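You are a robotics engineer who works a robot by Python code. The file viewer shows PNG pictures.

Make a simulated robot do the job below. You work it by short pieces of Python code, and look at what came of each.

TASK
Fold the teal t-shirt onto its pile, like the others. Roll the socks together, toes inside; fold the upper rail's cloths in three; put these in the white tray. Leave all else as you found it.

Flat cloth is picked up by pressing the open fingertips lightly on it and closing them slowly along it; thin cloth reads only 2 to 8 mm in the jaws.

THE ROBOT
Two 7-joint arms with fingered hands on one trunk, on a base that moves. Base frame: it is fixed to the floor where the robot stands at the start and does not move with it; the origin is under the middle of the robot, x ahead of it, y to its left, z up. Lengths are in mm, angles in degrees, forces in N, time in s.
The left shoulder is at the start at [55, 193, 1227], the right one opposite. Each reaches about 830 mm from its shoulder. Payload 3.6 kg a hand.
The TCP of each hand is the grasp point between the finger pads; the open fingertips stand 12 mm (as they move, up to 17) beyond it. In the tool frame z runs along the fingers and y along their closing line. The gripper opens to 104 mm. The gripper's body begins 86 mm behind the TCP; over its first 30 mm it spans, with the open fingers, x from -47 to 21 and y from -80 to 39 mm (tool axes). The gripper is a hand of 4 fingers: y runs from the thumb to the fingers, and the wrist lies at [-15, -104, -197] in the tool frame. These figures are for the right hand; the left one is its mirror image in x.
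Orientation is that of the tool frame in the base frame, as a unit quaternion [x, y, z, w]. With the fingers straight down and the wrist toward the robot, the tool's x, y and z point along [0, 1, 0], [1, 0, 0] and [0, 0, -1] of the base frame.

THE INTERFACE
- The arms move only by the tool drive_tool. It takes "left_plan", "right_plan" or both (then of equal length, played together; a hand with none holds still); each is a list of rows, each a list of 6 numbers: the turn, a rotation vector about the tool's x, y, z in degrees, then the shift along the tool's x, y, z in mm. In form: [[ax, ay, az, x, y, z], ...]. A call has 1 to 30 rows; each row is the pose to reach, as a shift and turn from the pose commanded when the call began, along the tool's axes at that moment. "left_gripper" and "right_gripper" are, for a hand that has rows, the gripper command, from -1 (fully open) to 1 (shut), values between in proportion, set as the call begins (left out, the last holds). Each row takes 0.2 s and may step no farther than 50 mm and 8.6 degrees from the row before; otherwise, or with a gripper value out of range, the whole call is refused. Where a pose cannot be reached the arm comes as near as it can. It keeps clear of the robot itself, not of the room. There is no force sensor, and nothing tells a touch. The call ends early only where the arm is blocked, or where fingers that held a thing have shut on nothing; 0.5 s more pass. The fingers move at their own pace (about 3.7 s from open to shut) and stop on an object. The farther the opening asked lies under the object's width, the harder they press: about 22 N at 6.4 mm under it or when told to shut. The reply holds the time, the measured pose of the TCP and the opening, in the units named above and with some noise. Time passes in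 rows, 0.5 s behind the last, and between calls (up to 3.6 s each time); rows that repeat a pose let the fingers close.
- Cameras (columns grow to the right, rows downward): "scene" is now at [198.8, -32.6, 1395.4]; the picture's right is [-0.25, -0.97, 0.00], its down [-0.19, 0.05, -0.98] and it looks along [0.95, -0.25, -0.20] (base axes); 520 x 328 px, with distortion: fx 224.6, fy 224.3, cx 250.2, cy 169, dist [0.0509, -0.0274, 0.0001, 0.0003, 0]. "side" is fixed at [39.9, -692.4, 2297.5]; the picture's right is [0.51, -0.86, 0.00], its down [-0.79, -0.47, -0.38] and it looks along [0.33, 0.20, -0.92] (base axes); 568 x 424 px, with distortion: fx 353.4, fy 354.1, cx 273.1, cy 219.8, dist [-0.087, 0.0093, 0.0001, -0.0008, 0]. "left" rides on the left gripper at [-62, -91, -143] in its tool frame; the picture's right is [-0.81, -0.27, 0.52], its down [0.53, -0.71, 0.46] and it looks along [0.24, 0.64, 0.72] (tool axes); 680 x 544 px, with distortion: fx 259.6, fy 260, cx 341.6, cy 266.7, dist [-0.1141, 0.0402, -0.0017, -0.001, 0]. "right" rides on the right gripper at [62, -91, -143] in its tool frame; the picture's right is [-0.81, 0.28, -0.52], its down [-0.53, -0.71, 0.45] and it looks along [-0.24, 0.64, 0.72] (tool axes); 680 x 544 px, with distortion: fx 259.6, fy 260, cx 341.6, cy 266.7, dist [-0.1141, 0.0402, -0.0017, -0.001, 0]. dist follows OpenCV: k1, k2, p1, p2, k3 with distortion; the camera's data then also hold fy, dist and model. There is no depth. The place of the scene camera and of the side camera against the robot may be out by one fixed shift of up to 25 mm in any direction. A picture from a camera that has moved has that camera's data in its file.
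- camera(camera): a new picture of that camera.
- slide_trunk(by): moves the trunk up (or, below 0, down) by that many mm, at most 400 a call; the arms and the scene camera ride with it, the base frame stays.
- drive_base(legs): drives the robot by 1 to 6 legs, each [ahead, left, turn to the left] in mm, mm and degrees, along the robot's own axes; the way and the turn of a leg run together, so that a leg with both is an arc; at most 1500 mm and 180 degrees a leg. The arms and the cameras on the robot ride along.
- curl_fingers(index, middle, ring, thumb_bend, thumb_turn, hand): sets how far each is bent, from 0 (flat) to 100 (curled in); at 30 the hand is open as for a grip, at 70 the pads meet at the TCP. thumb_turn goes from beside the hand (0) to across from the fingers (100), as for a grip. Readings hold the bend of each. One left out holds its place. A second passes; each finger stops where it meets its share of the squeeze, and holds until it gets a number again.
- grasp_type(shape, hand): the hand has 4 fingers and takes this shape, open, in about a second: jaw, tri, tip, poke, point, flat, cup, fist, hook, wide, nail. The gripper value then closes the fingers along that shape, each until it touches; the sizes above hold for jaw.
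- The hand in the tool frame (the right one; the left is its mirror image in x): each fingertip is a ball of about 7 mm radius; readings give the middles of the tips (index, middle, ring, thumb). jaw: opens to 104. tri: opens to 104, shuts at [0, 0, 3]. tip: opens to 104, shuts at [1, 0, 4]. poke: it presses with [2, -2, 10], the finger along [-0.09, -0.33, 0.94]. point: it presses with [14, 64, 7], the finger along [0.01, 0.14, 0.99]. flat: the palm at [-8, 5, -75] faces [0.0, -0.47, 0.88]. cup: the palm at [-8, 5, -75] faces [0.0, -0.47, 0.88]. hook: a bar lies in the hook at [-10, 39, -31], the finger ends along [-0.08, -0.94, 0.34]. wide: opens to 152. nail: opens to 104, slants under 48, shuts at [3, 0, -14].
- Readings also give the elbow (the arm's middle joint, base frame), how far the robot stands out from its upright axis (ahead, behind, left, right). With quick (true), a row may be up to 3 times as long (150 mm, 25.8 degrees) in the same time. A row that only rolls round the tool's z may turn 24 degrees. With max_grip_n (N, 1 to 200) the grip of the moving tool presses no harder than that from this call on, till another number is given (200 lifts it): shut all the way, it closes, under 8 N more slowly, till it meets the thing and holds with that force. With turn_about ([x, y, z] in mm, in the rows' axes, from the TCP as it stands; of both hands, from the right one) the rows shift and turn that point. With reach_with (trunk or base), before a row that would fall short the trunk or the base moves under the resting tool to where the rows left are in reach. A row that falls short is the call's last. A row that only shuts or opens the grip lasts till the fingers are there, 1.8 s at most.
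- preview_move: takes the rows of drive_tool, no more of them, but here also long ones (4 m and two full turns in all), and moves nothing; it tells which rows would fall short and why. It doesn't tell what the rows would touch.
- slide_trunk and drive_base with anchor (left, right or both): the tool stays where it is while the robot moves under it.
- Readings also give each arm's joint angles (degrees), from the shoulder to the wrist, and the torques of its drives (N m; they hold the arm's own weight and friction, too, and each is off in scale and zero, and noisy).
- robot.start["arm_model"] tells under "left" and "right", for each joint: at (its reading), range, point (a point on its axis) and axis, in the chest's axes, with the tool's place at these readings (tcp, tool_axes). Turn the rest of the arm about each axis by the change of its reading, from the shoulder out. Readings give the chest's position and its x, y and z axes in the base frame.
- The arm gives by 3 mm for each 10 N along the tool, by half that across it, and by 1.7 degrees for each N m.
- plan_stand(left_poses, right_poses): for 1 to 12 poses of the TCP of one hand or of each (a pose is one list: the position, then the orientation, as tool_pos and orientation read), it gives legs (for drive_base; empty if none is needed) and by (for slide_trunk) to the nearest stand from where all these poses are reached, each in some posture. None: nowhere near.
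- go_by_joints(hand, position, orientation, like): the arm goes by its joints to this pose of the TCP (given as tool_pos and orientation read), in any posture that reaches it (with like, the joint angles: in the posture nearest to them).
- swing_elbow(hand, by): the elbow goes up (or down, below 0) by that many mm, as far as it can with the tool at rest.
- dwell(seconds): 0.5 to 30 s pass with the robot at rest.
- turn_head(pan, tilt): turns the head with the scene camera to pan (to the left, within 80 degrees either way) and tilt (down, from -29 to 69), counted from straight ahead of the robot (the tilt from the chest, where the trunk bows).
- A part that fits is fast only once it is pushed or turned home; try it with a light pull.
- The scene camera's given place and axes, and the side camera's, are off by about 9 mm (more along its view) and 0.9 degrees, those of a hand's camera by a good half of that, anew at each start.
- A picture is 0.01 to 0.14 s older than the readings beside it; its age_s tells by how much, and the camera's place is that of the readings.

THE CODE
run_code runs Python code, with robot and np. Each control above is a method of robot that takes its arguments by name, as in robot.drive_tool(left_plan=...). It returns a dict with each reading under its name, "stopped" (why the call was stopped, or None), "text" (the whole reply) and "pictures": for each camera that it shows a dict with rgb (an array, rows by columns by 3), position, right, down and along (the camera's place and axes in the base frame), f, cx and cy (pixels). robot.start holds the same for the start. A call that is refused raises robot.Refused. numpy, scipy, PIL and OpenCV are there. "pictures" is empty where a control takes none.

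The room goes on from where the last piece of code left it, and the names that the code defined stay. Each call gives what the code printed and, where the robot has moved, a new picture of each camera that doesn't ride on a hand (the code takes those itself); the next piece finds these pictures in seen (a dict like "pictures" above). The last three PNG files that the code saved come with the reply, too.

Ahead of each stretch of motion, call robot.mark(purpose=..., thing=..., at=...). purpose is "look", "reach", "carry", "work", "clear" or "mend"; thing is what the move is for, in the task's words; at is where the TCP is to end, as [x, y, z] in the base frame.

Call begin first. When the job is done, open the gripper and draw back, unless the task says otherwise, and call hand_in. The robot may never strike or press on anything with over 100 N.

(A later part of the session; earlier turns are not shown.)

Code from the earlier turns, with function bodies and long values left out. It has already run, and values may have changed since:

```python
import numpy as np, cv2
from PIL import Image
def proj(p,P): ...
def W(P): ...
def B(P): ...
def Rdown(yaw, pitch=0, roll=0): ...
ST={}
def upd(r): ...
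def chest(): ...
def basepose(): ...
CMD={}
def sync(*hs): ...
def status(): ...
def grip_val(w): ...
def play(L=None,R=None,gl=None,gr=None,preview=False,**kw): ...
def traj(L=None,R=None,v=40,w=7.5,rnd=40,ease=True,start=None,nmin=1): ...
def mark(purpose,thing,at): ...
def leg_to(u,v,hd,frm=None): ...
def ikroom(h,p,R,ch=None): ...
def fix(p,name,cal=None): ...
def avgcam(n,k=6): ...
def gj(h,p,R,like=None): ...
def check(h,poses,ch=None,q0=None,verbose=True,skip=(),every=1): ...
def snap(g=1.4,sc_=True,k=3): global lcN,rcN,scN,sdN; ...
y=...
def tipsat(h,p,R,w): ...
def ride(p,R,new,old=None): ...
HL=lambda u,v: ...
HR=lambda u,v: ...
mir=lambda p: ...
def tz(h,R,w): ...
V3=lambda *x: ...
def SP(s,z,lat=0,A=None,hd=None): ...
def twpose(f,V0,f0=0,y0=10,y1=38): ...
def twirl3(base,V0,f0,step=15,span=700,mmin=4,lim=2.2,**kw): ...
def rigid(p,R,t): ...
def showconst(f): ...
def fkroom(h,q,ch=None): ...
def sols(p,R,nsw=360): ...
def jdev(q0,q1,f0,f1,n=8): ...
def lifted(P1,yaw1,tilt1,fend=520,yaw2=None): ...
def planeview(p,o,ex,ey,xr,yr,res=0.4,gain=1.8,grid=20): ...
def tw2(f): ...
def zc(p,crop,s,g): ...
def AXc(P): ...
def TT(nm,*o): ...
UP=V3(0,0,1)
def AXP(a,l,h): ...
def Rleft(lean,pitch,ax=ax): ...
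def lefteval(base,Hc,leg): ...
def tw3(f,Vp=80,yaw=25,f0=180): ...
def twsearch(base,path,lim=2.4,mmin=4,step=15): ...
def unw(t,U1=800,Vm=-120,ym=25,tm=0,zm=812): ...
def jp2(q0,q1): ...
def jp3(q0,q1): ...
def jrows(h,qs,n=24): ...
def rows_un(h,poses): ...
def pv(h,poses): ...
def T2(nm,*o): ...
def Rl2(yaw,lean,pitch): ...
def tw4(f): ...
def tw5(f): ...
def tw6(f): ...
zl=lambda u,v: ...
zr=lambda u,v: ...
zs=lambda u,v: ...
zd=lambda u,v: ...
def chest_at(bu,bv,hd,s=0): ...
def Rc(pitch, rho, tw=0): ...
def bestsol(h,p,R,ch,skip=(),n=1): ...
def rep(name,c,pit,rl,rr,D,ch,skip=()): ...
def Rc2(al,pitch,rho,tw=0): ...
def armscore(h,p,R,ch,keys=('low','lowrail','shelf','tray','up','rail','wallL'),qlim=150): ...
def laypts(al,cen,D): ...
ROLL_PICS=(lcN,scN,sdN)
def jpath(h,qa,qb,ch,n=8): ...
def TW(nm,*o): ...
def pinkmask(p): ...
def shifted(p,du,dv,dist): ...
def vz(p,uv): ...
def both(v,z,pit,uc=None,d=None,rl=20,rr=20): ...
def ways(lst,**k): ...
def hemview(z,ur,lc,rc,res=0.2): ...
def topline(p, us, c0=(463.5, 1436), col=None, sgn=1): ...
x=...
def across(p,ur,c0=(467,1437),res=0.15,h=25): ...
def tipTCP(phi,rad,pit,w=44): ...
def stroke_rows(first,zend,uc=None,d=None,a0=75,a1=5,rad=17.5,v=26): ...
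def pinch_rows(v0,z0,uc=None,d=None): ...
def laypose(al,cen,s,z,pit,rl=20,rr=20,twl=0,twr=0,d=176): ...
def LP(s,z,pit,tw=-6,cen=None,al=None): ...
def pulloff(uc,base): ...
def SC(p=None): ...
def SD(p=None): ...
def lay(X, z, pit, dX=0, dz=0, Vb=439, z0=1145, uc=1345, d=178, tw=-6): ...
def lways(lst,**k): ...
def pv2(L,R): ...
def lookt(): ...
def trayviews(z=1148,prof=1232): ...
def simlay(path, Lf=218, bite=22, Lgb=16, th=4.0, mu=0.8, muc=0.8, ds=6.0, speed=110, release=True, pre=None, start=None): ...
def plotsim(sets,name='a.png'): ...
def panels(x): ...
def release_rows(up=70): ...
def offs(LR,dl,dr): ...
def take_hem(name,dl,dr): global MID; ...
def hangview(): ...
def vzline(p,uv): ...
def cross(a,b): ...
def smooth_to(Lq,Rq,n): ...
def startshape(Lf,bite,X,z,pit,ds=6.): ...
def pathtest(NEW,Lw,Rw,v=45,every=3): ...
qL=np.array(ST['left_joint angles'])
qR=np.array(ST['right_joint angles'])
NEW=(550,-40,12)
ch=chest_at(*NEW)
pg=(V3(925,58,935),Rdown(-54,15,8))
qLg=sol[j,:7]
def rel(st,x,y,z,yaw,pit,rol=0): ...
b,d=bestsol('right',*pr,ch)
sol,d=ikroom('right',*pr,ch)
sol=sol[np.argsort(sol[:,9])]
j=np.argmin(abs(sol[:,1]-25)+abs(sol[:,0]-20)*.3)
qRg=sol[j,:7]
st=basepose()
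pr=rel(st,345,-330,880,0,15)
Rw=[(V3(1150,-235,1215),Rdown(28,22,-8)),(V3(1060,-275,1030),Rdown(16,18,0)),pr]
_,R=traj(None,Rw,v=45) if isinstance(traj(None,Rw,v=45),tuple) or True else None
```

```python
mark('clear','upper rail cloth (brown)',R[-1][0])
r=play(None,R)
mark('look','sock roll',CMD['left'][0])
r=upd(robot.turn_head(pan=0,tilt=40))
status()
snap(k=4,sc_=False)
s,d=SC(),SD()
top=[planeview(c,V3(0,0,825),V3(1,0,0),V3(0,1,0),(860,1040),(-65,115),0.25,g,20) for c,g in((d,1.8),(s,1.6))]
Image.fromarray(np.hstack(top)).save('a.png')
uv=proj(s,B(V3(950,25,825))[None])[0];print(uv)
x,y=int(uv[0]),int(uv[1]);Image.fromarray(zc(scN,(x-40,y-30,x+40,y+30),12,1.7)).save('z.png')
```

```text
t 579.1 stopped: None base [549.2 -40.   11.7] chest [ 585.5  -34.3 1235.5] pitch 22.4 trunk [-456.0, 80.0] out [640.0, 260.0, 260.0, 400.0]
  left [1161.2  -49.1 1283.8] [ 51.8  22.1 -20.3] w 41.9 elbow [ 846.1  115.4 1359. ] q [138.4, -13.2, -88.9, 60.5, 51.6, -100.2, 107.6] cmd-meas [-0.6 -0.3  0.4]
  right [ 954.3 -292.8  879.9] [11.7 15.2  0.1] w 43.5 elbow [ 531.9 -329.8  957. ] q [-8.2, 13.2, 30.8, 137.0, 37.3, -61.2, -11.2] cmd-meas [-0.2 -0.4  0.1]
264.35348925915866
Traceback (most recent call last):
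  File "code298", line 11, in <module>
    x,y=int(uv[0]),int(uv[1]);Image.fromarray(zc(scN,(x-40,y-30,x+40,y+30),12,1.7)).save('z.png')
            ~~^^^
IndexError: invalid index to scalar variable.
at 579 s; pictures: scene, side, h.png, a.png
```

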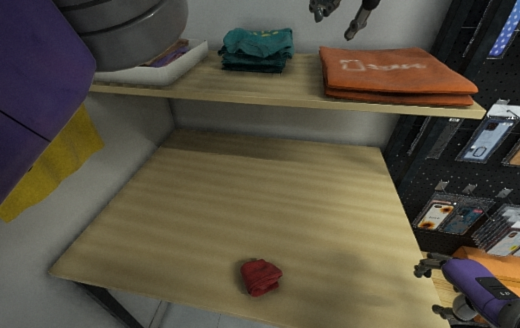

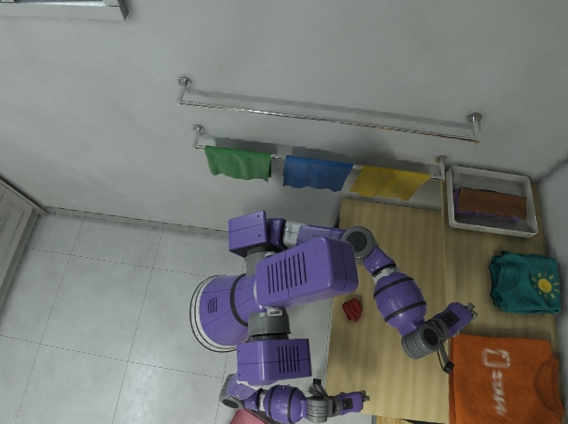

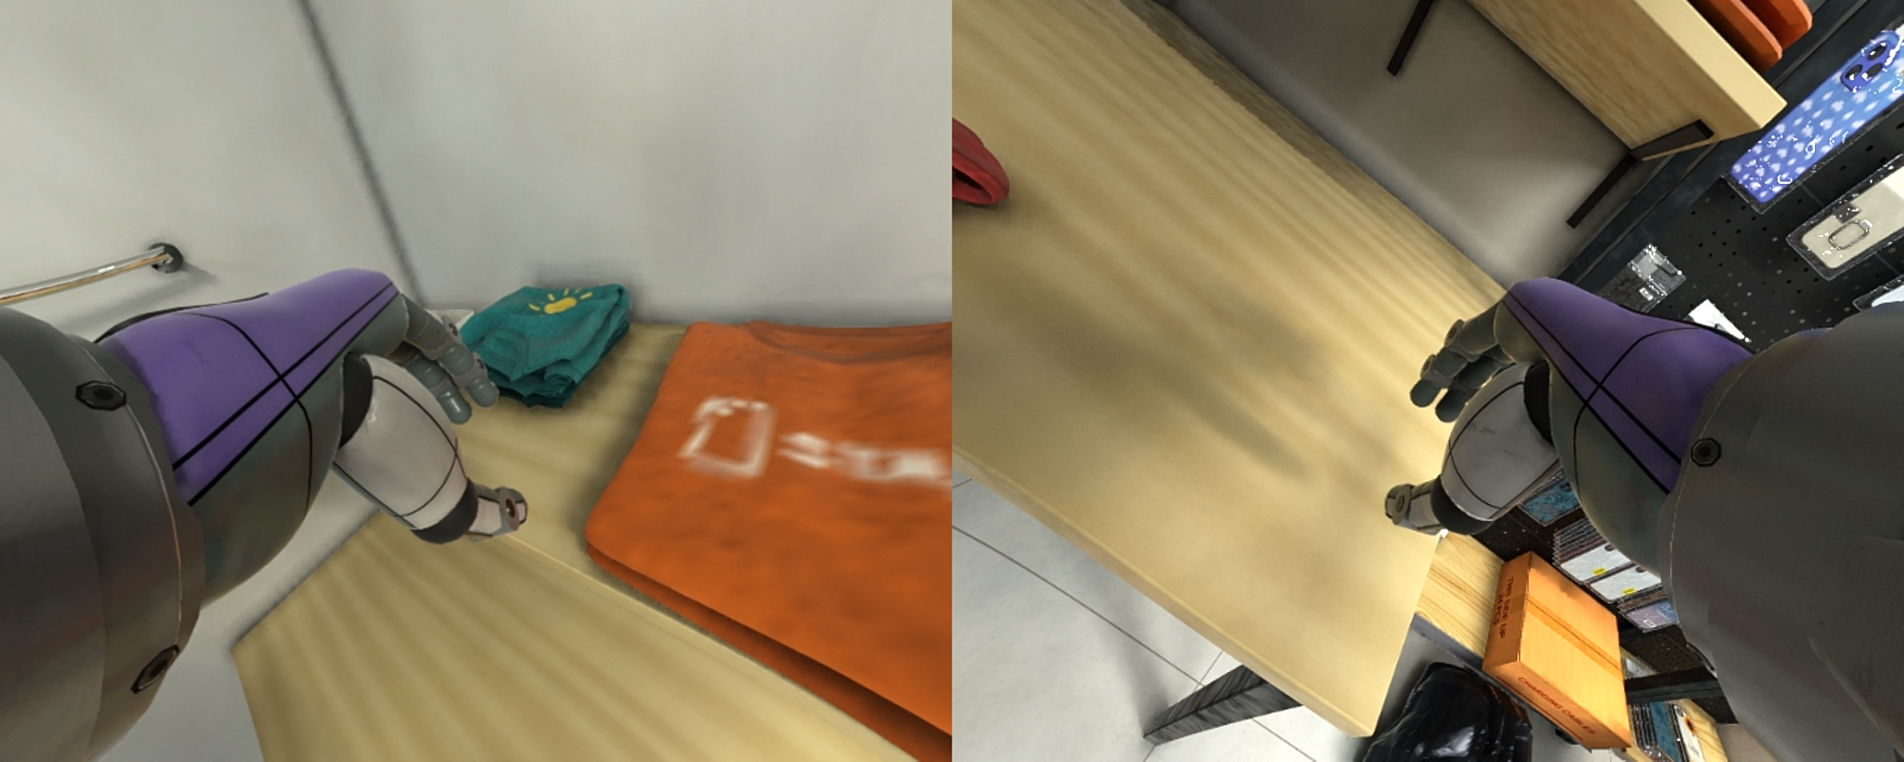

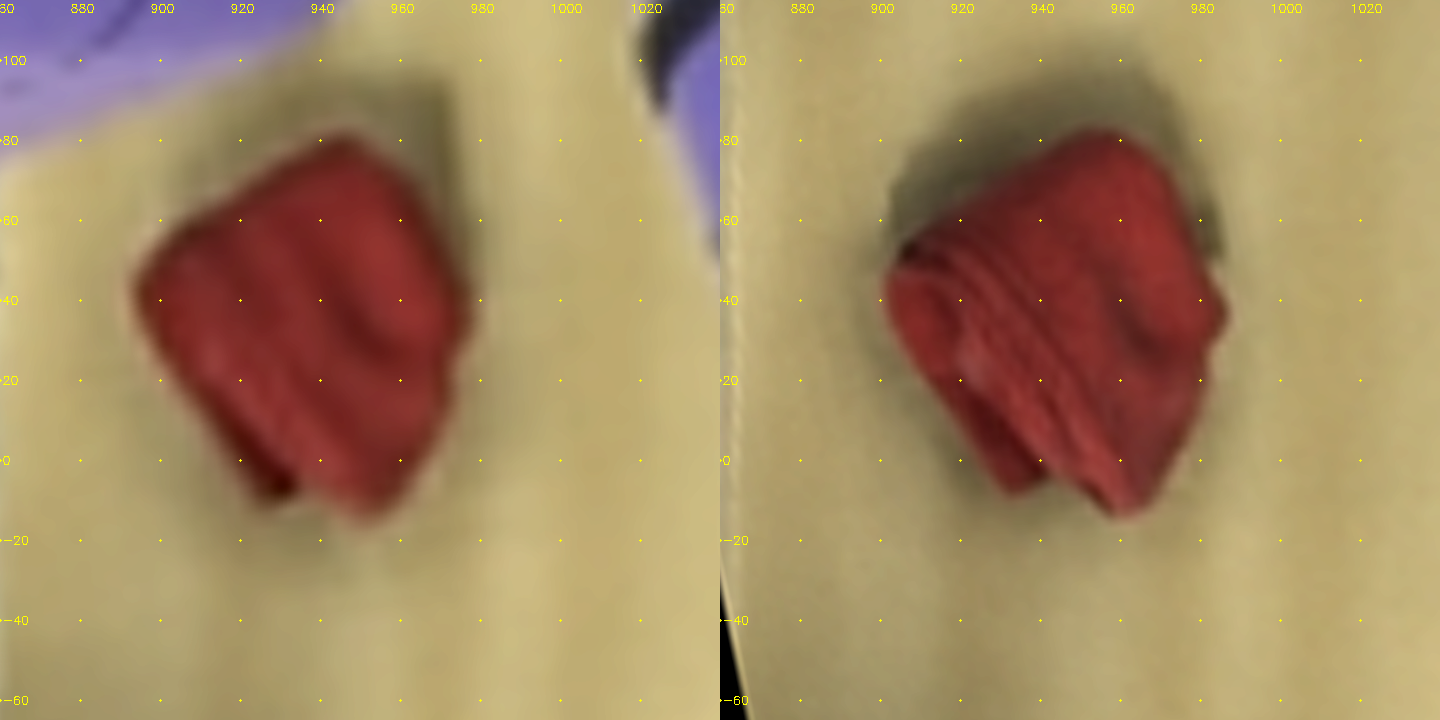

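```python
ch=chest();qL=np.array(ST['left_joint angles'])
for p in (V3(928,45,935),V3(945,10,950),V3(960,-20,960)):
    pg=(p,Rdown(-56,10,6))
    sol,d=ikroom('left',*pg,ch);sol=sol[(abs(sol[:,4])<90)]
    m=sol[:,9]>1000
    print(p,round(d),'max elbow V',sol[m,8].max().round())
pg=(V3(936,30,940),Rdown(-56,10,6))
sol,d=ikroom('left',*pg,ch);sol=sol[(abs(sol[:,4])<90)]
j=np.argmin(abs(sol[:,1]-8)+abs(sol[:,0]-30)*.3);qLg=sol[j,:7];print(sol[j].round(),d)
jpath('left',qL,qLg,ch)
print(check('left',[(V3(936,32,z),Rdown(-56,8,6)) for z in (940,900,860,820)],ch,qLg,True)[0])
```

```text
[928.  45. 935.] 305 max elbow V 415.0
[945.  10. 950.] 318 max elbow V 390.0
[960. -20. 960.] 334 max elbow V 365.0
[ 33.   7. -20. 129.  37. -93. -29. 643. 201. 928.  15.] 311.4202252163518
l 0.0 [1161.  -49. 1283.] wr [ 995. -127. 1411.] el [ 847.  115. 1356.] clr (np.float64(140.477206877109), 'orange', 4)
l 0.12 [1132.  -83. 1190.] wr [ 992. -121. 1360.] el [ 869.  133. 1295.] clr (np.float64(71.83232751506993), 'orange', 4)
l 0.25 [1093. -107. 1126.] wr [ 984. -105. 1321.] el [ 877.  151. 1241.] clr (np.float64(62.11381769371516), 'orange', 4)
l 0.38 [1055. -118. 1084.] wr [ 976.  -79. 1289.] el [ 872.  165. 1172.] clr (np.float64(80.7774383205026), 'shelf', 4)
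l 0.5 [1025. -114. 1055.] wr [ 966.  -42. 1258.] el [ 851.  173. 1102.] clr (np.float64(104.7828339238331), 'shelf', 4)
l 0.62 [1003.  -95. 1030.] wr [ 953.    2. 1224.] el [ 818.  186. 1046.] clr (np.float64(128.69977782376807), 'shelf', 4)
l 0.75 [ 985.  -64. 1003.] wr [ 932.   50. 1187.] el [769. 191. 993.] clr (np.float64(156.23090380022848), 'shelf', 4)
l 0.88 [964. -21. 972.] wr [ 899.   97. 1149.] el [712. 203. 955.] clr (np.float64(166.10684131691832), 'table', 5)
l 1.0 [936.  30. 940.] wr [ 855.  140. 1116.] el [643. 201. 928.] clr (np.float64(179.5438648130695), 'table', 4)
l 0 [936.  32. 940.] [-56.   8.   6.] d 313 q [ 35.   6. -21. 129.  36. -96. -29.] el [650. 198. 929.] m 15 clr 180 table 4
l 1 [936.  32. 900.] [-56.   8.   6.] d 329 q [ 29.   6. -21. 125.  34. -89. -34.] el [623. 196. 922.] m 19 clr 140 table 4
l 2 [936.  32. 860.] [-56.   8.   6.] d 349 q [ 25.   7. -21. 121.  34. -82. -39.] el [602. 193. 919.] m 23 clr 100 table 4
l 3 [936.  32. 820.] [-56.   8.   6.] d 372 q [ 22.   7. -21. 115.  34. -76. -44.] el [586. 190. 917.] m 29 clr 60 table 4
[np.float64(15.327844138983949), np.float64(59.572894768311926)]
at 579 s; pictures: none, as the robot has not moved
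```

```python
pg=(V3(942,18,940),Rdown(-56,10,6))
sol,d=ikroom('left',*pg,ch);sol=sol[(abs(sol[:,4])<90)]
j=np.argmin(abs(sol[:,1]-8)+abs(sol[:,0]-30)*.3);qLg=sol[j,:7]
mark('reach','sock roll',V3(936,32,815))
r=upd(robot.grasp_type(shape='jaw',hand='left'))
r=gj('left',*pg,like=qLg)
status()
snap(k=3,sc_=False)
l=fix(lcN,'left');s=SC()
top=[planeview(c,V3(0,0,825),V3(1,0,0),V3(0,1,0),(860,1040),(-65,115),0.25,g,20) for c,g in((l,1.6),(s,1.6))]
Image.fromarray(np.hstack(top)).save('a.png')
```

```text
t 584.0 stopped: None base [549.2 -40.   11.7] chest [ 585.6  -34.3 1235.4] pitch 22.4 trunk [-456.0, 80.0] out [450.0, 260.0, 320.0, 400.0]
  left [942.4  18.  939.8] [-56.1  10.2   6.2] w 97.5 elbow [659.2 241.3 941. ] q [38.7, 14.0, -28.7, 127.7, 39.5, -86.3, -20.5] cmd-meas [0. 0. 0.]
  right [ 954.1 -293.1  880.2] [11.7 14.9 -0. ] w 43.5 elbow [ 532.5 -331.1  957. ] q [-8.1, 13.4, 30.8, 137.1, 37.3, -61.6, -11.0] cmd-meas [ 0.1 -0.1 -0.2]
at 589 s; pictures: scene, side, h.png, a.png
```

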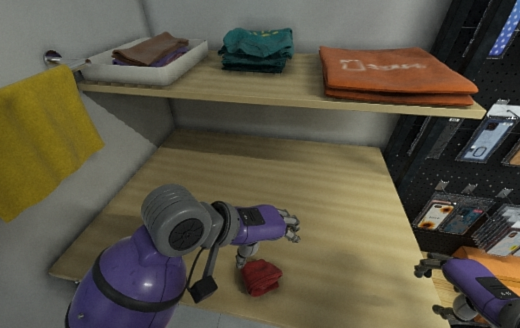

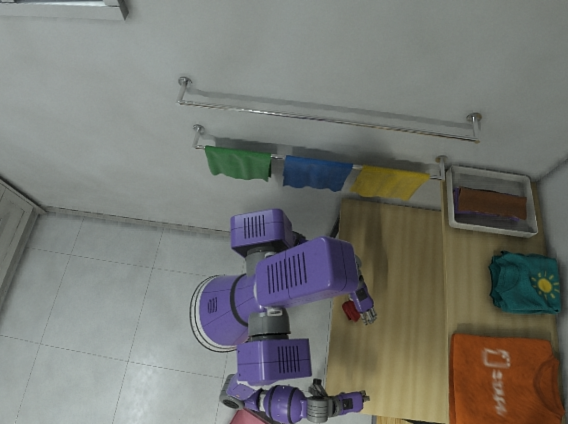

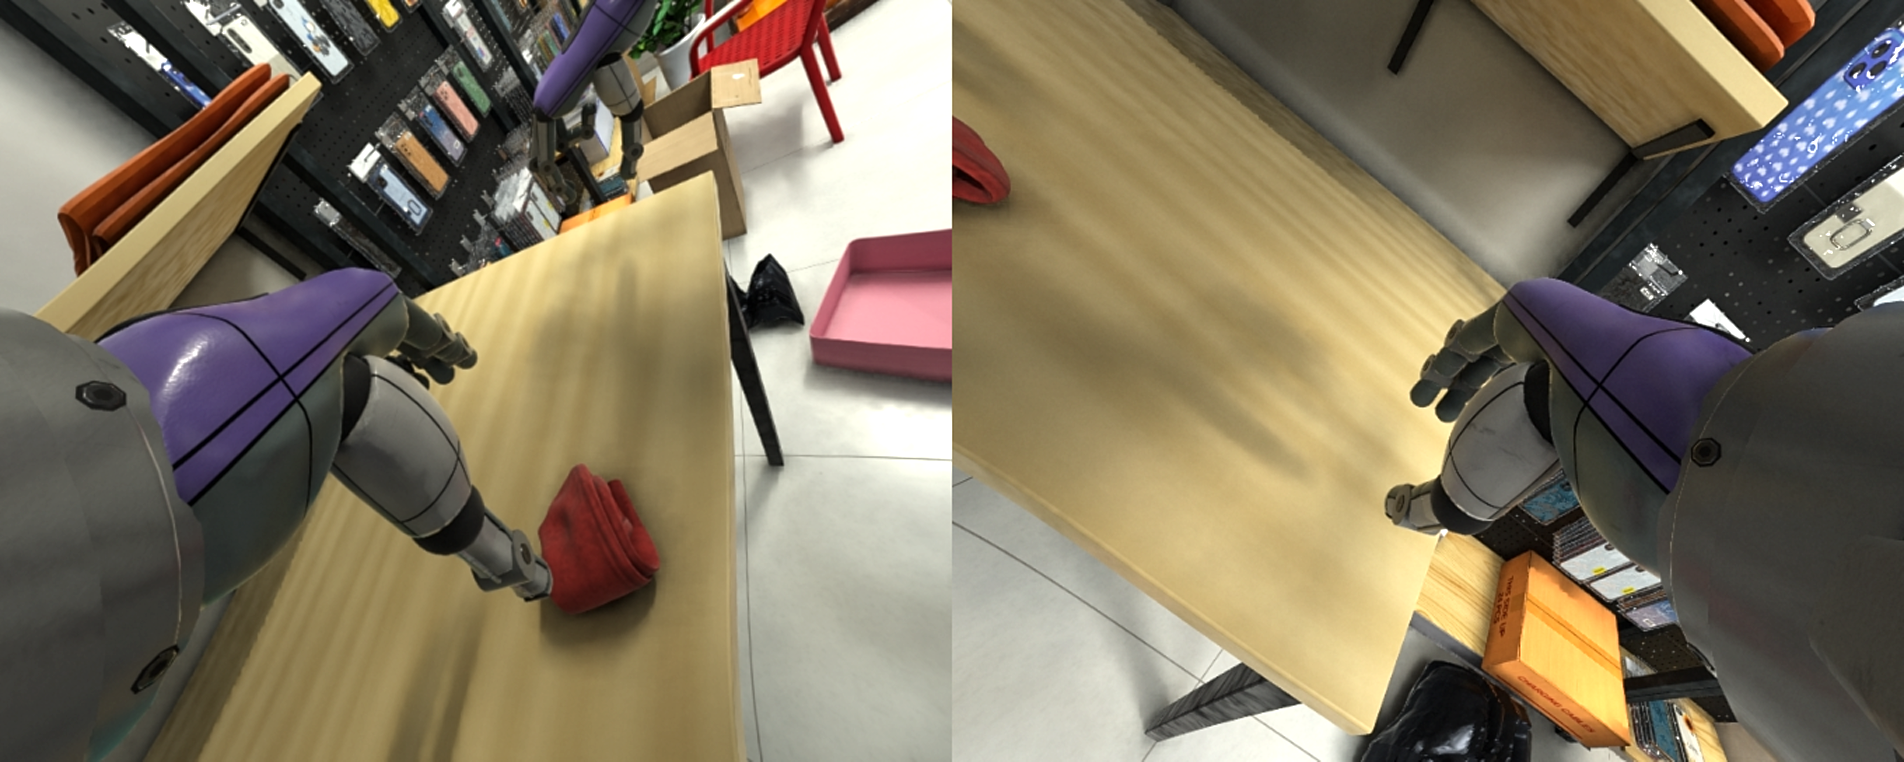

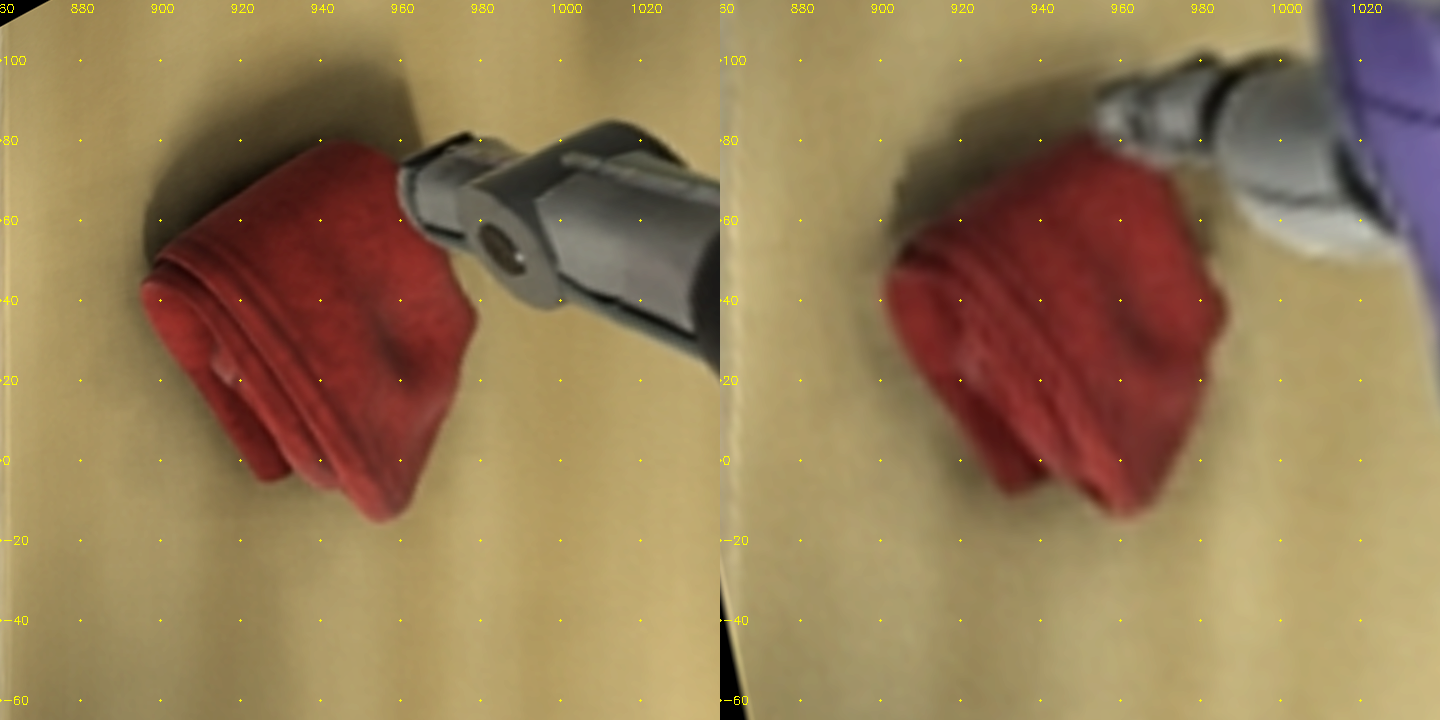

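```python
lR=avgcam('left',6);rR=avgcam('right',6);sR=avgcam('scene',6)
a=zc(lR,(370,320,490,450),7,1.9);b=cv2.resize(zc(rR,(0,70,60,160),10,1.7),(607,910));c=cv2.resize(zc(sR,(232,250,292,305),12,1.9),(660,605))
c=np.vstack([c,np.zeros((305,660,3),np.uint8)])
Image.fromarray(np.hstack([a,b,c])).save('z.png')
l=fix(lR,'left');r_=fix(rR,'right');l0=fix(ROLL_PICS[0],'left')
TW('front tip',(l,(415.5,331.5)),(r_,(40,135)))
TW('front tip',(l,(415.5,331.5)),(l0,(430,333)))
TW('rear near',(l,(470,404)),(l0,(469,390)))
TW('rear far',(l,(410,438)),(l0,(403,426)))
```

```text
front tip [961.2 -18.1 817.9] err [2.7 2.7]
front tip [950.3 -12.9 830.7] err [0.4 0.4]
rear near [899.7  40.9 808.9] err [0.9 0.9]
rear far [948.9  79.1 805.2] err [2.1 2.1]
at 599 s; pictures: none, as the robot has not moved
```

View /workdir/runs/start0/z.png

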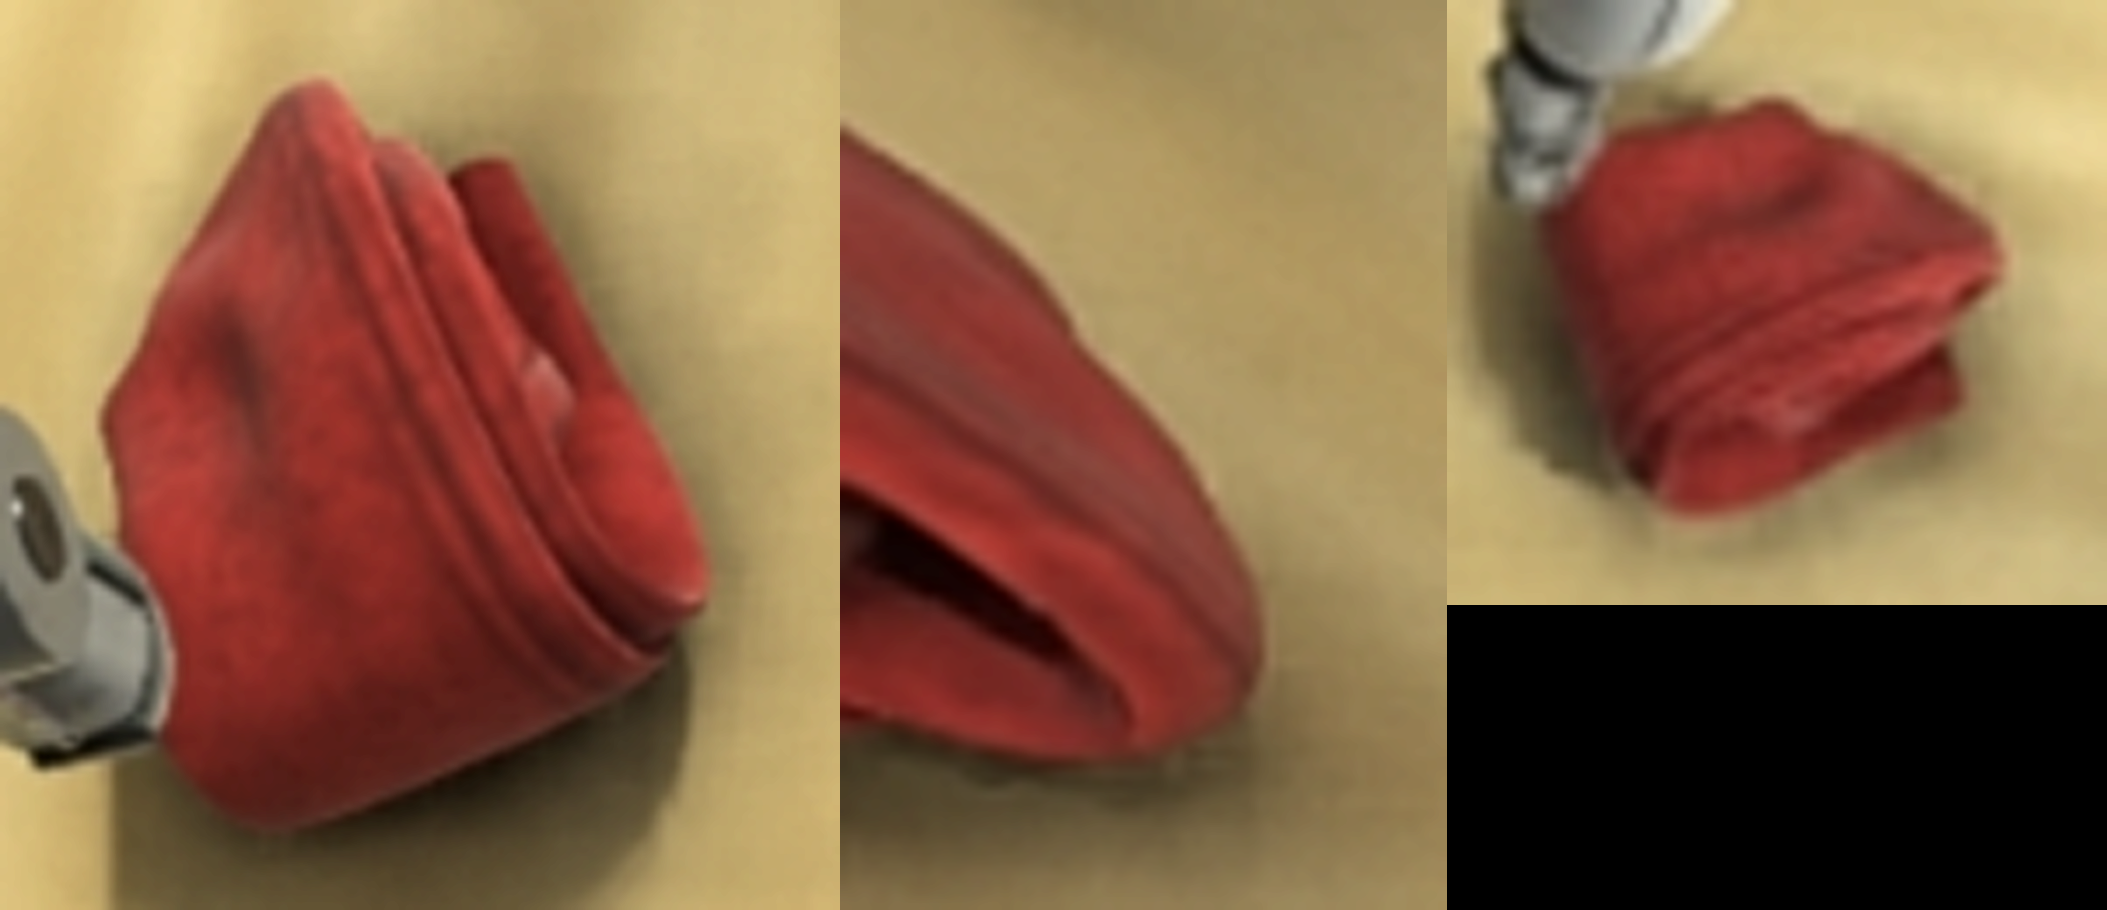

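```python
Rg=Rdown(-56,4,6);pg=V3(938,31,820)
_,_=None,None
L,_=traj([(V3(938,30,880),Rg),(pg,Rg)],None,v=[25,16])
print(len(L),pv('left',L),tipsat('left',pg,Rg,104))
assert pv('left',L)=='ok'
mark('reach','sock roll',pg)
r=play(L,None,gl=-1)
status()
snap(k=2,sc_=False)
Image.fromarray(np.hstack([zc(lcN,(300,230,480,450),4,1.7),cv2.resize(zc(scN,(215,230,315,320),9,1.7),(978,880))])).save('z.png')
```

```text
8 ok [array([966., -21., 820.]), array([980., -12., 821.]), array([994.,  -3., 827.]), array([905.,  81., 813.])]
t 603.3 stopped: None base [549.2 -40.   11.7] chest [ 585.5  -34.3 1235.5] pitch 22.4 trunk [-456.0, 80.0] out [450.0, 260.0, 340.0, 400.0]
  left [937.2  31.3 819.9] [-56.    3.9   5.7] w 97.5 elbow [615.4 245.5 931. ] q [30.7, 16.8, -32.7, 114.4, 34.8, -72.5, -29.8] cmd-meas [ 0.8 -0.3  0.1]
  right [ 954.1 -293.1  880.2] [11.7 14.9 -0. ] w 43.5 elbow [ 532.8 -330.2  957. ] q [-8.2, 13.4, 30.8, 137.0, 37.3, -61.5, -11.1] cmd-meas [ 0.1 -0.1 -0.2]
at 607 s; pictures: scene, side, h.png, z.png
```

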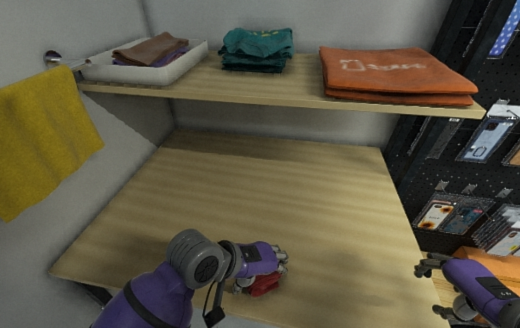

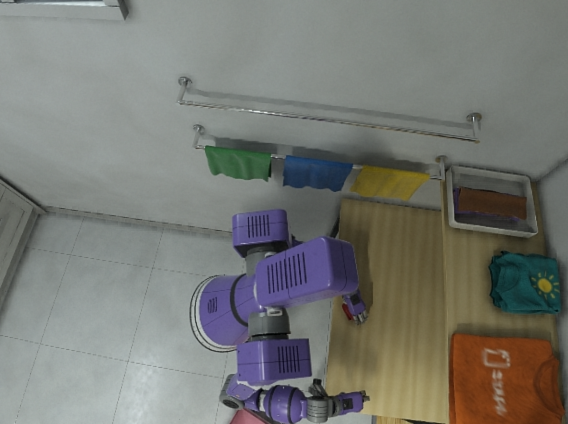

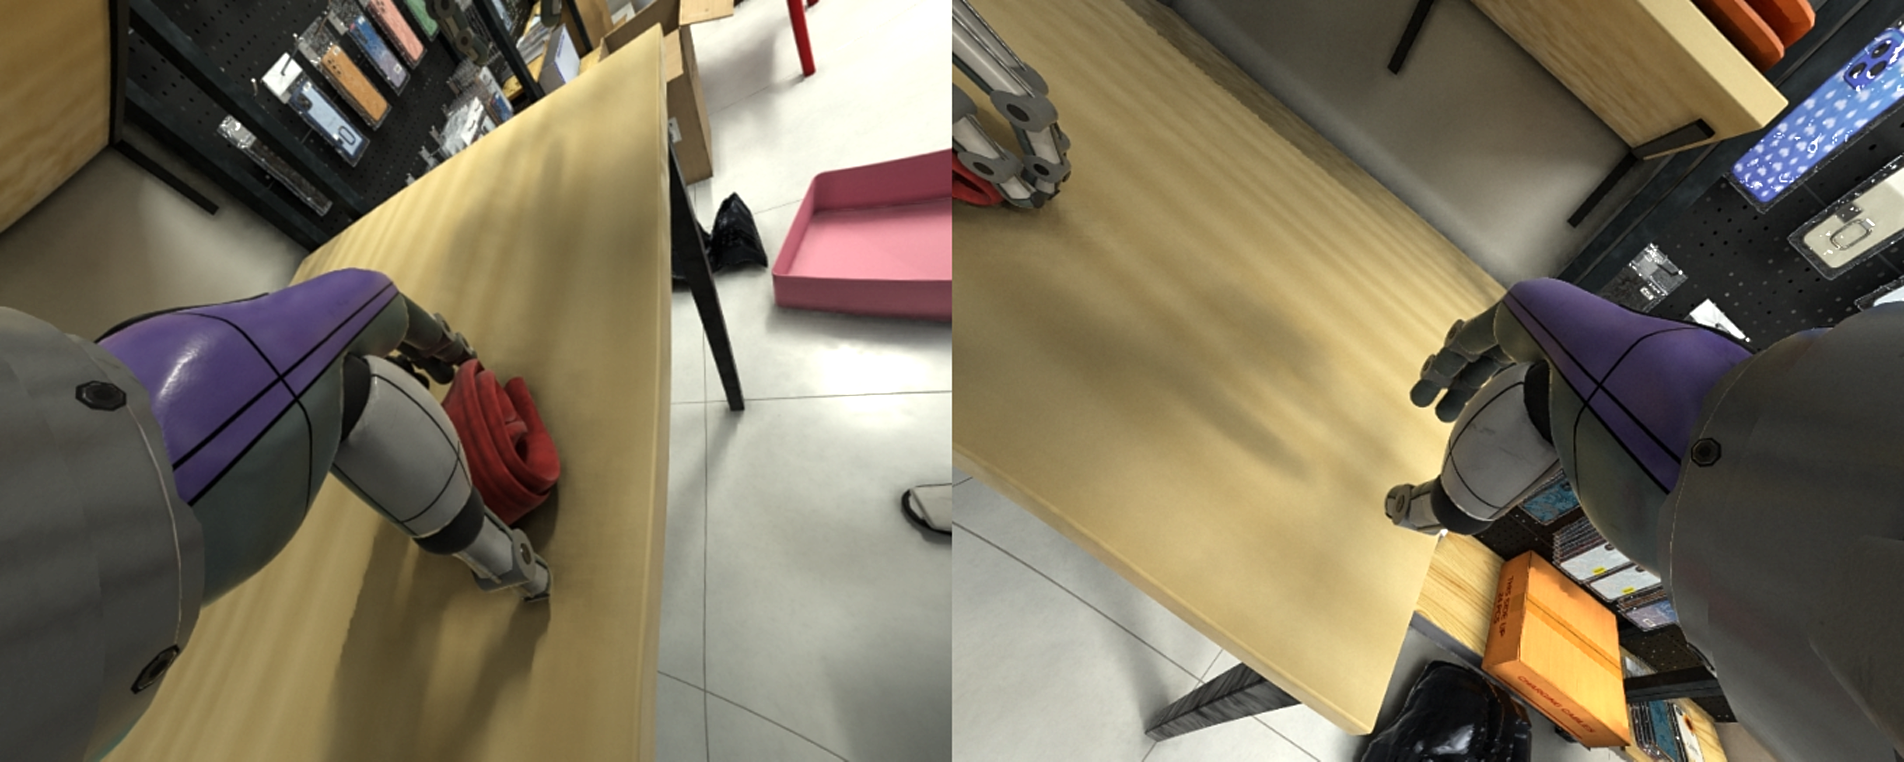

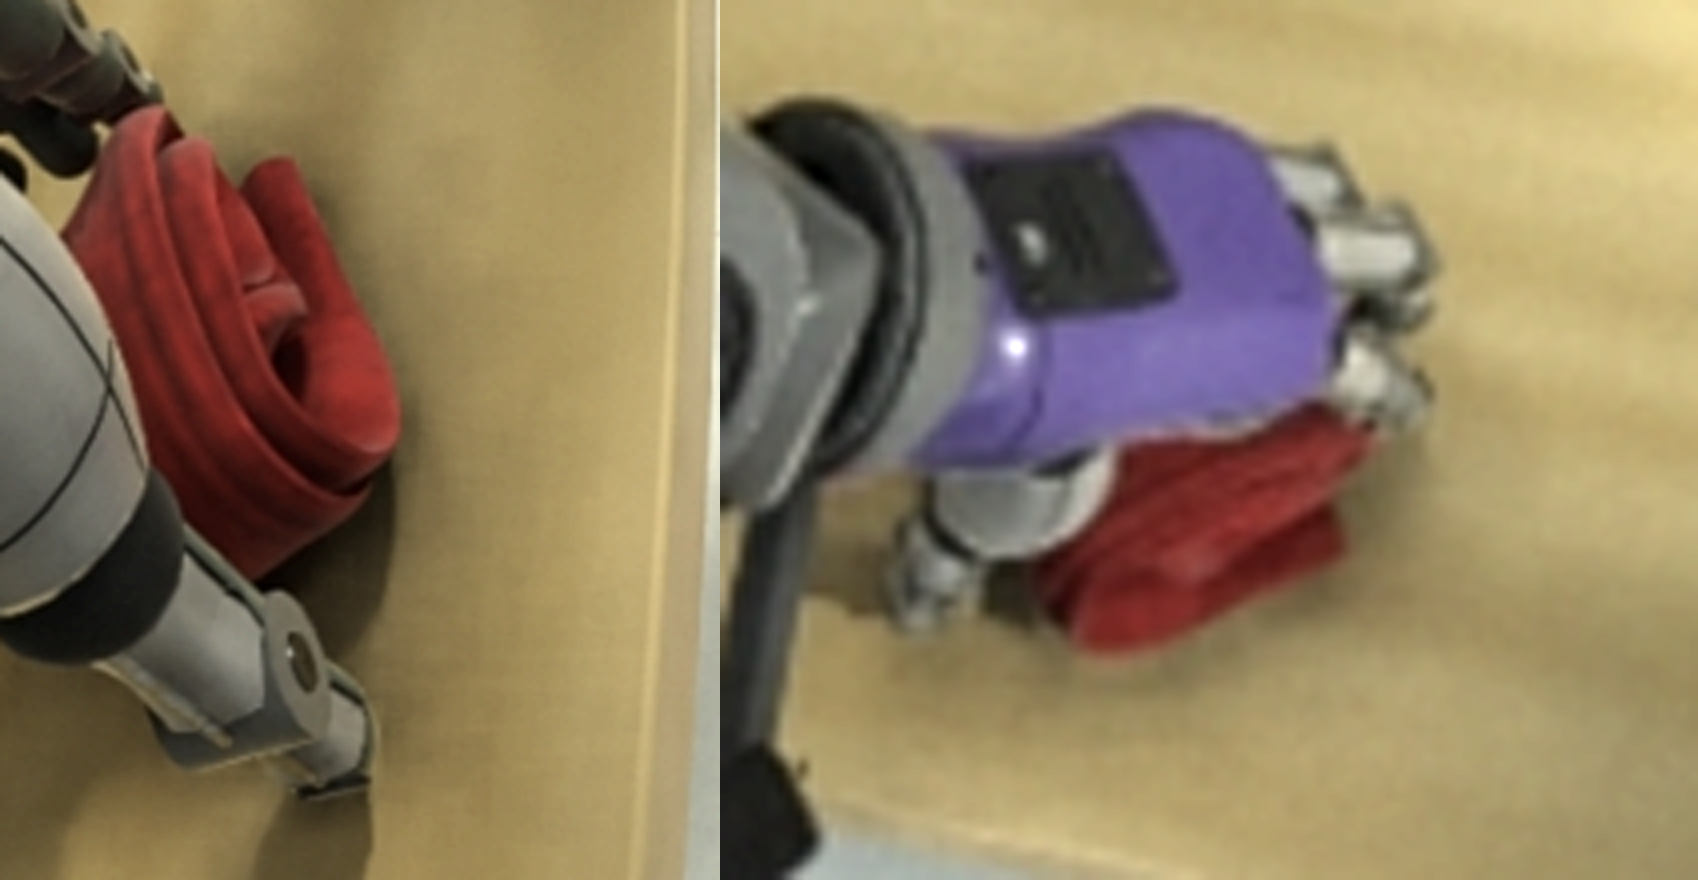

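```python
fw=V3(np.cos(np.radians(-56)),np.sin(np.radians(-56)),0)
L=[(pg+fw*a+UP*b,Rg) for a,b in ((2,0),(5,0),(7,0),(7,0),(7,.5),(7,.5),(7,1),(7,1),(7,1),(7,1),(7,1),(7,1))]
mark('reach','sock roll',L[-1][0])
r=play(L,None,gl=grip_val(38),max_grip_n=6)
status();print(ST['left_fingertips'],ST['left_bend'])
snap(k=2,sc_=False)
Image.fromarray(np.hstack([zc(lcN,(280,210,460,430),4,1.7),cv2.resize(zc(scN,(215,230,315,320),9,1.7),(978,880))])).save('z.png')
```

```text
t 610.3 stopped: None base [549.2 -40.   11.7] chest [ 585.5  -34.3 1235.5] pitch 22.4 trunk [-456.0, 80.0] out [450.0, 260.0, 330.0, 400.0]
  left [940.5  25.3 821.2] [-56.    4.    5.8] w 30.0 elbow [620.2 241.4 931. ] q [31.4, 15.9, -33.2, 113.7, 34.1, -72.7, -29.4] cmd-meas [ 1.4 -0.1 -0.2]
  right [ 954.1 -293.1  880.2] [11.7 14.9 -0. ] w 43.5 elbow [ 532.8 -330.2  957. ] q [-8.2, 13.4, 30.8, 137.0, 37.3, -61.5, -11.1] cmd-meas [ 0.1 -0.1 -0.2]
[[-6.5, 22.2, 3.7], [10.9, 23.3, 3.3], [27.5, 16.9, 0.9], [-0.6, -24.4, 2.2]] [58.0, 58.0, 62.0, 58.0, 100.0]
at 611 s; pictures: scene, side, h.png, z.png
```

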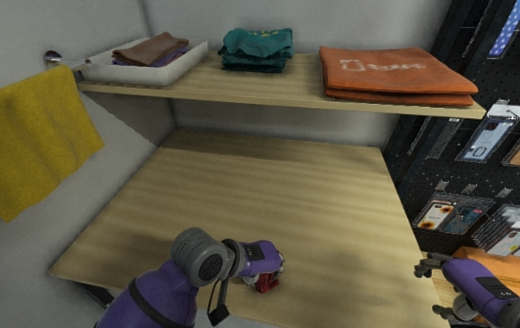

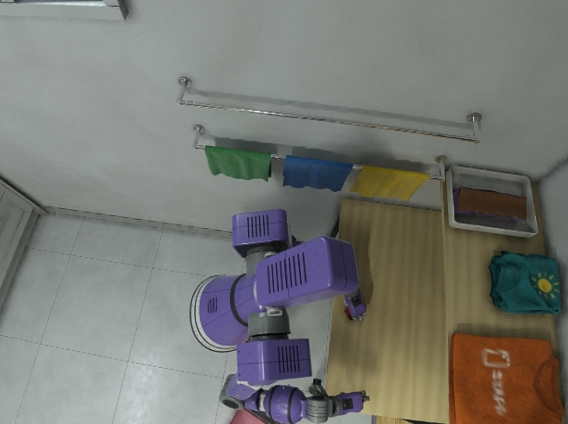

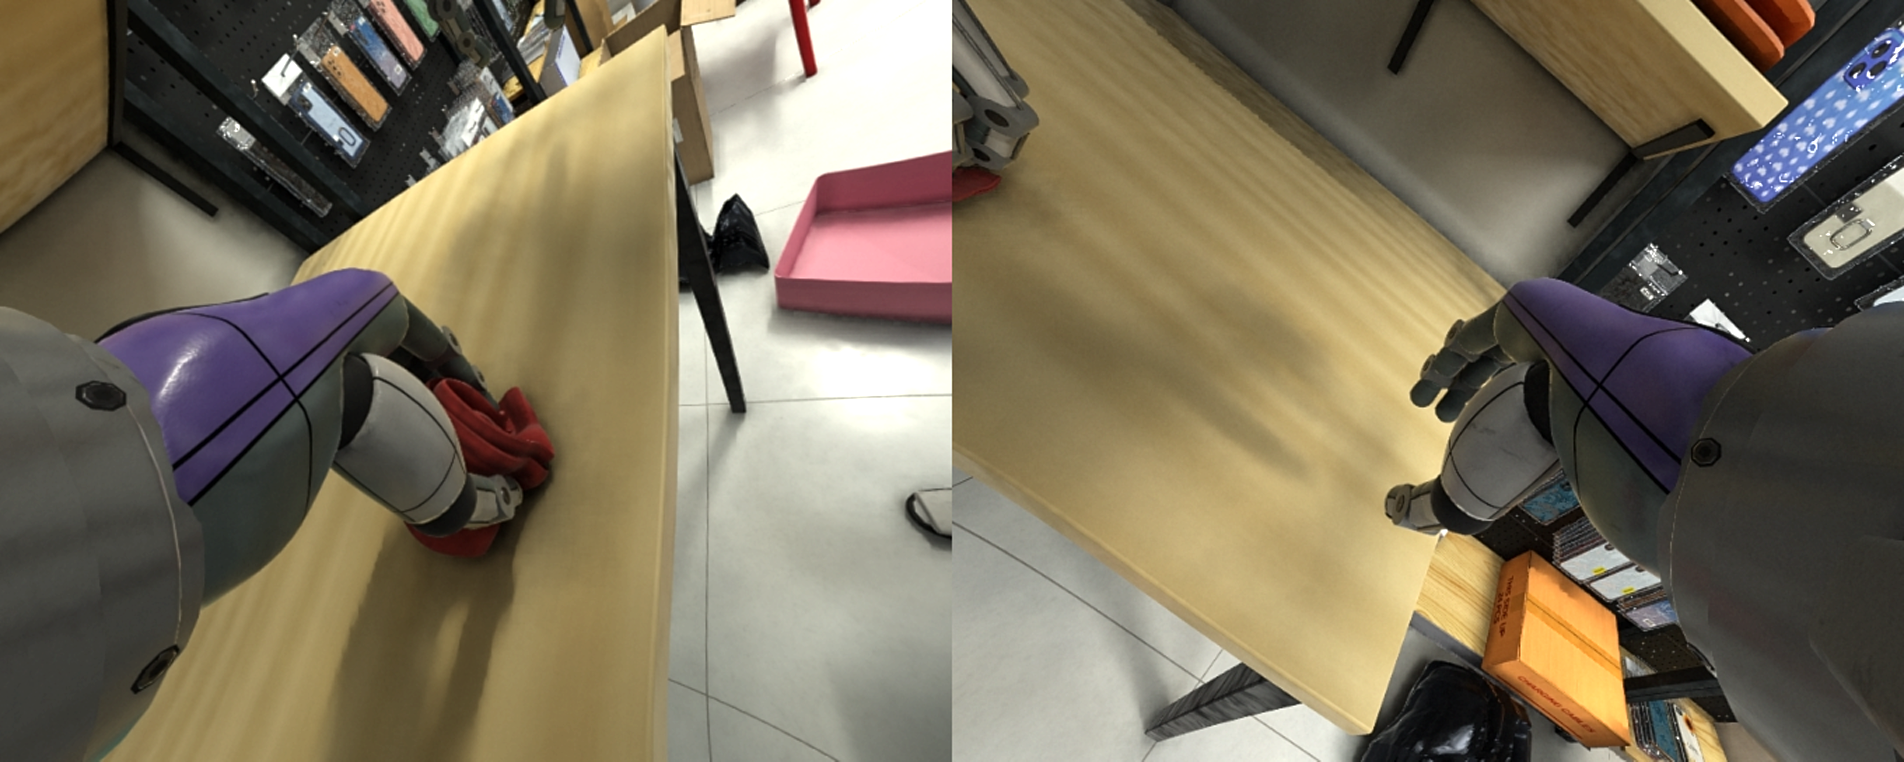

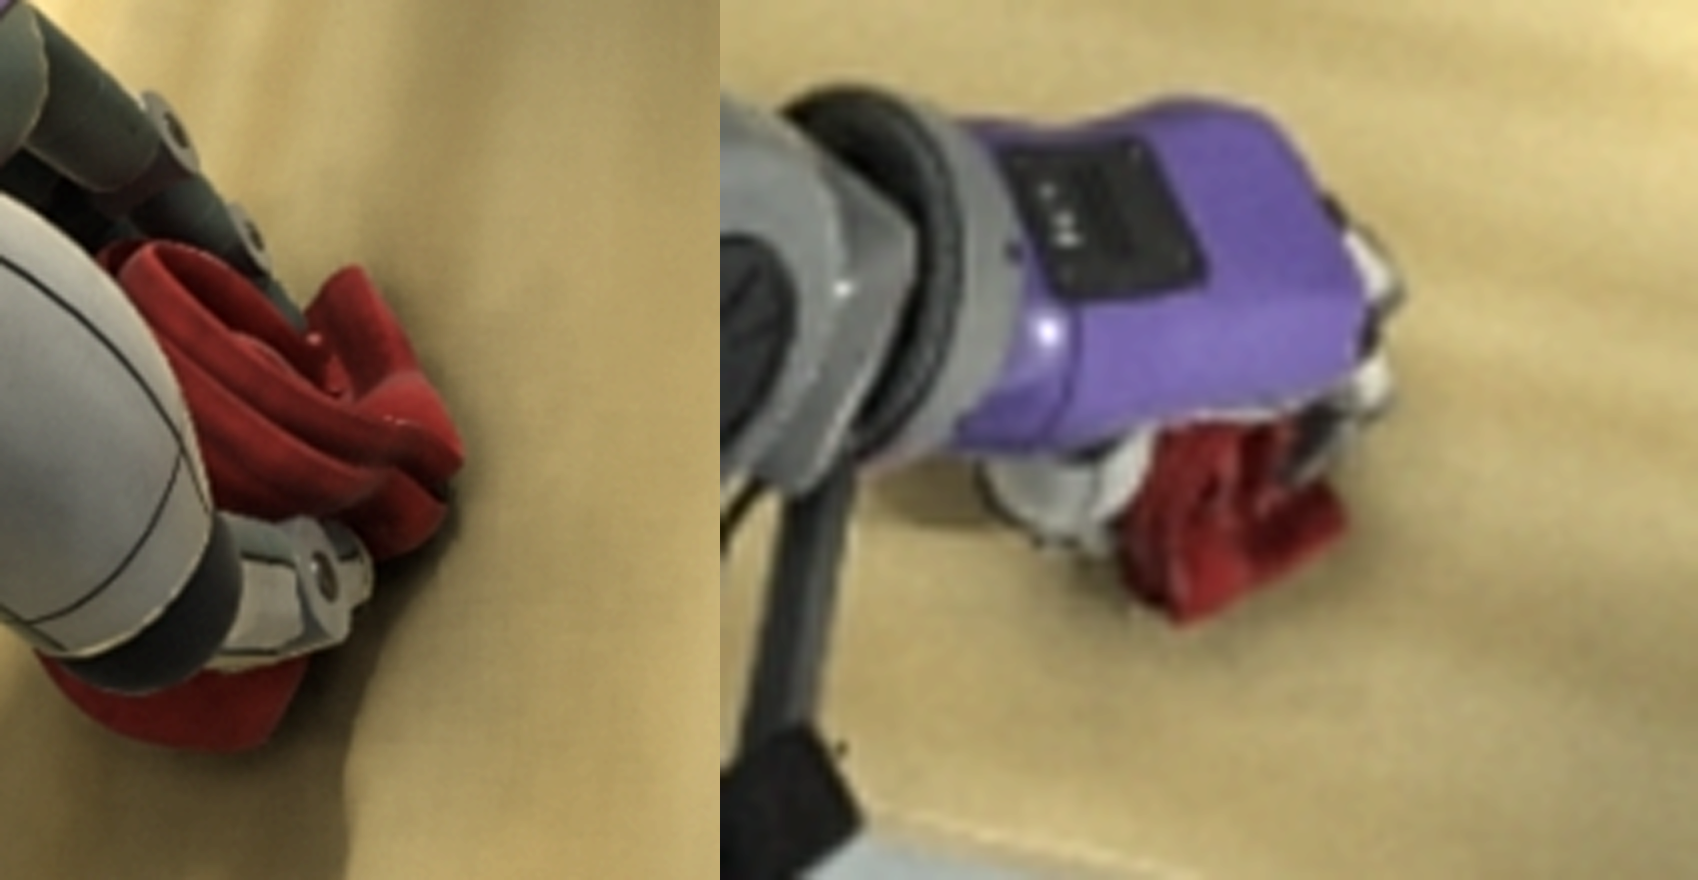

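```python
p1=CMD['left'][0].copy()
L,_=traj([(p1+UP*35+fw*4,Rdown(-56,6,6)),(p1+UP*110+fw*6,Rdown(-50,12,7))],None,v=[10,18])
print(len(L),pv('left',L))
mark('carry','sock roll',L[-1][0])
r=play(L,None)
status();print(ST['left_fingertips'])
snap(k=3,sc_=False)
Image.fromarray(np.hstack([zc(lcN,(280,230,460,450),4,1.7),cv2.resize(zc(scN,(215,205,315,295),9,1.7),(978,880))])).save('z.png')
```

```text
9 ok
t 612.9 stopped: None base [549.2 -40.   11.7] chest [ 585.6  -34.3 1235.4] pitch 22.4 trunk [-456.0, 80.0] out [450.0, 260.0, 320.0, 400.0]
  left [945.   19.6 931.1] [-50.1  11.8   6.7] w 26.4 elbow [640.5 232.9 933. ] q [34.6, 13.2, -28.7, 129.1, 32.8, -83.0, -18.0] cmd-meas [ 0.3  0.6 -0.1]
  right [ 954.1 -293.1  880.1] [11.7 14.9 -0. ] w 43.5 elbow [ 532.8 -330.2  957. ] q [-8.1, 13.4, 30.8, 137.1, 37.3, -61.6, -11.0] cmd-meas [ 0.1 -0.1 -0.1]
[[-6.1, 19.4, 4.0], [11.4, 21.0, 3.7], [28.3, 15.9, 1.3], [-0.4, -22.0, 2.4]]
at 613 s; pictures: scene, side, h.png, z.png
```

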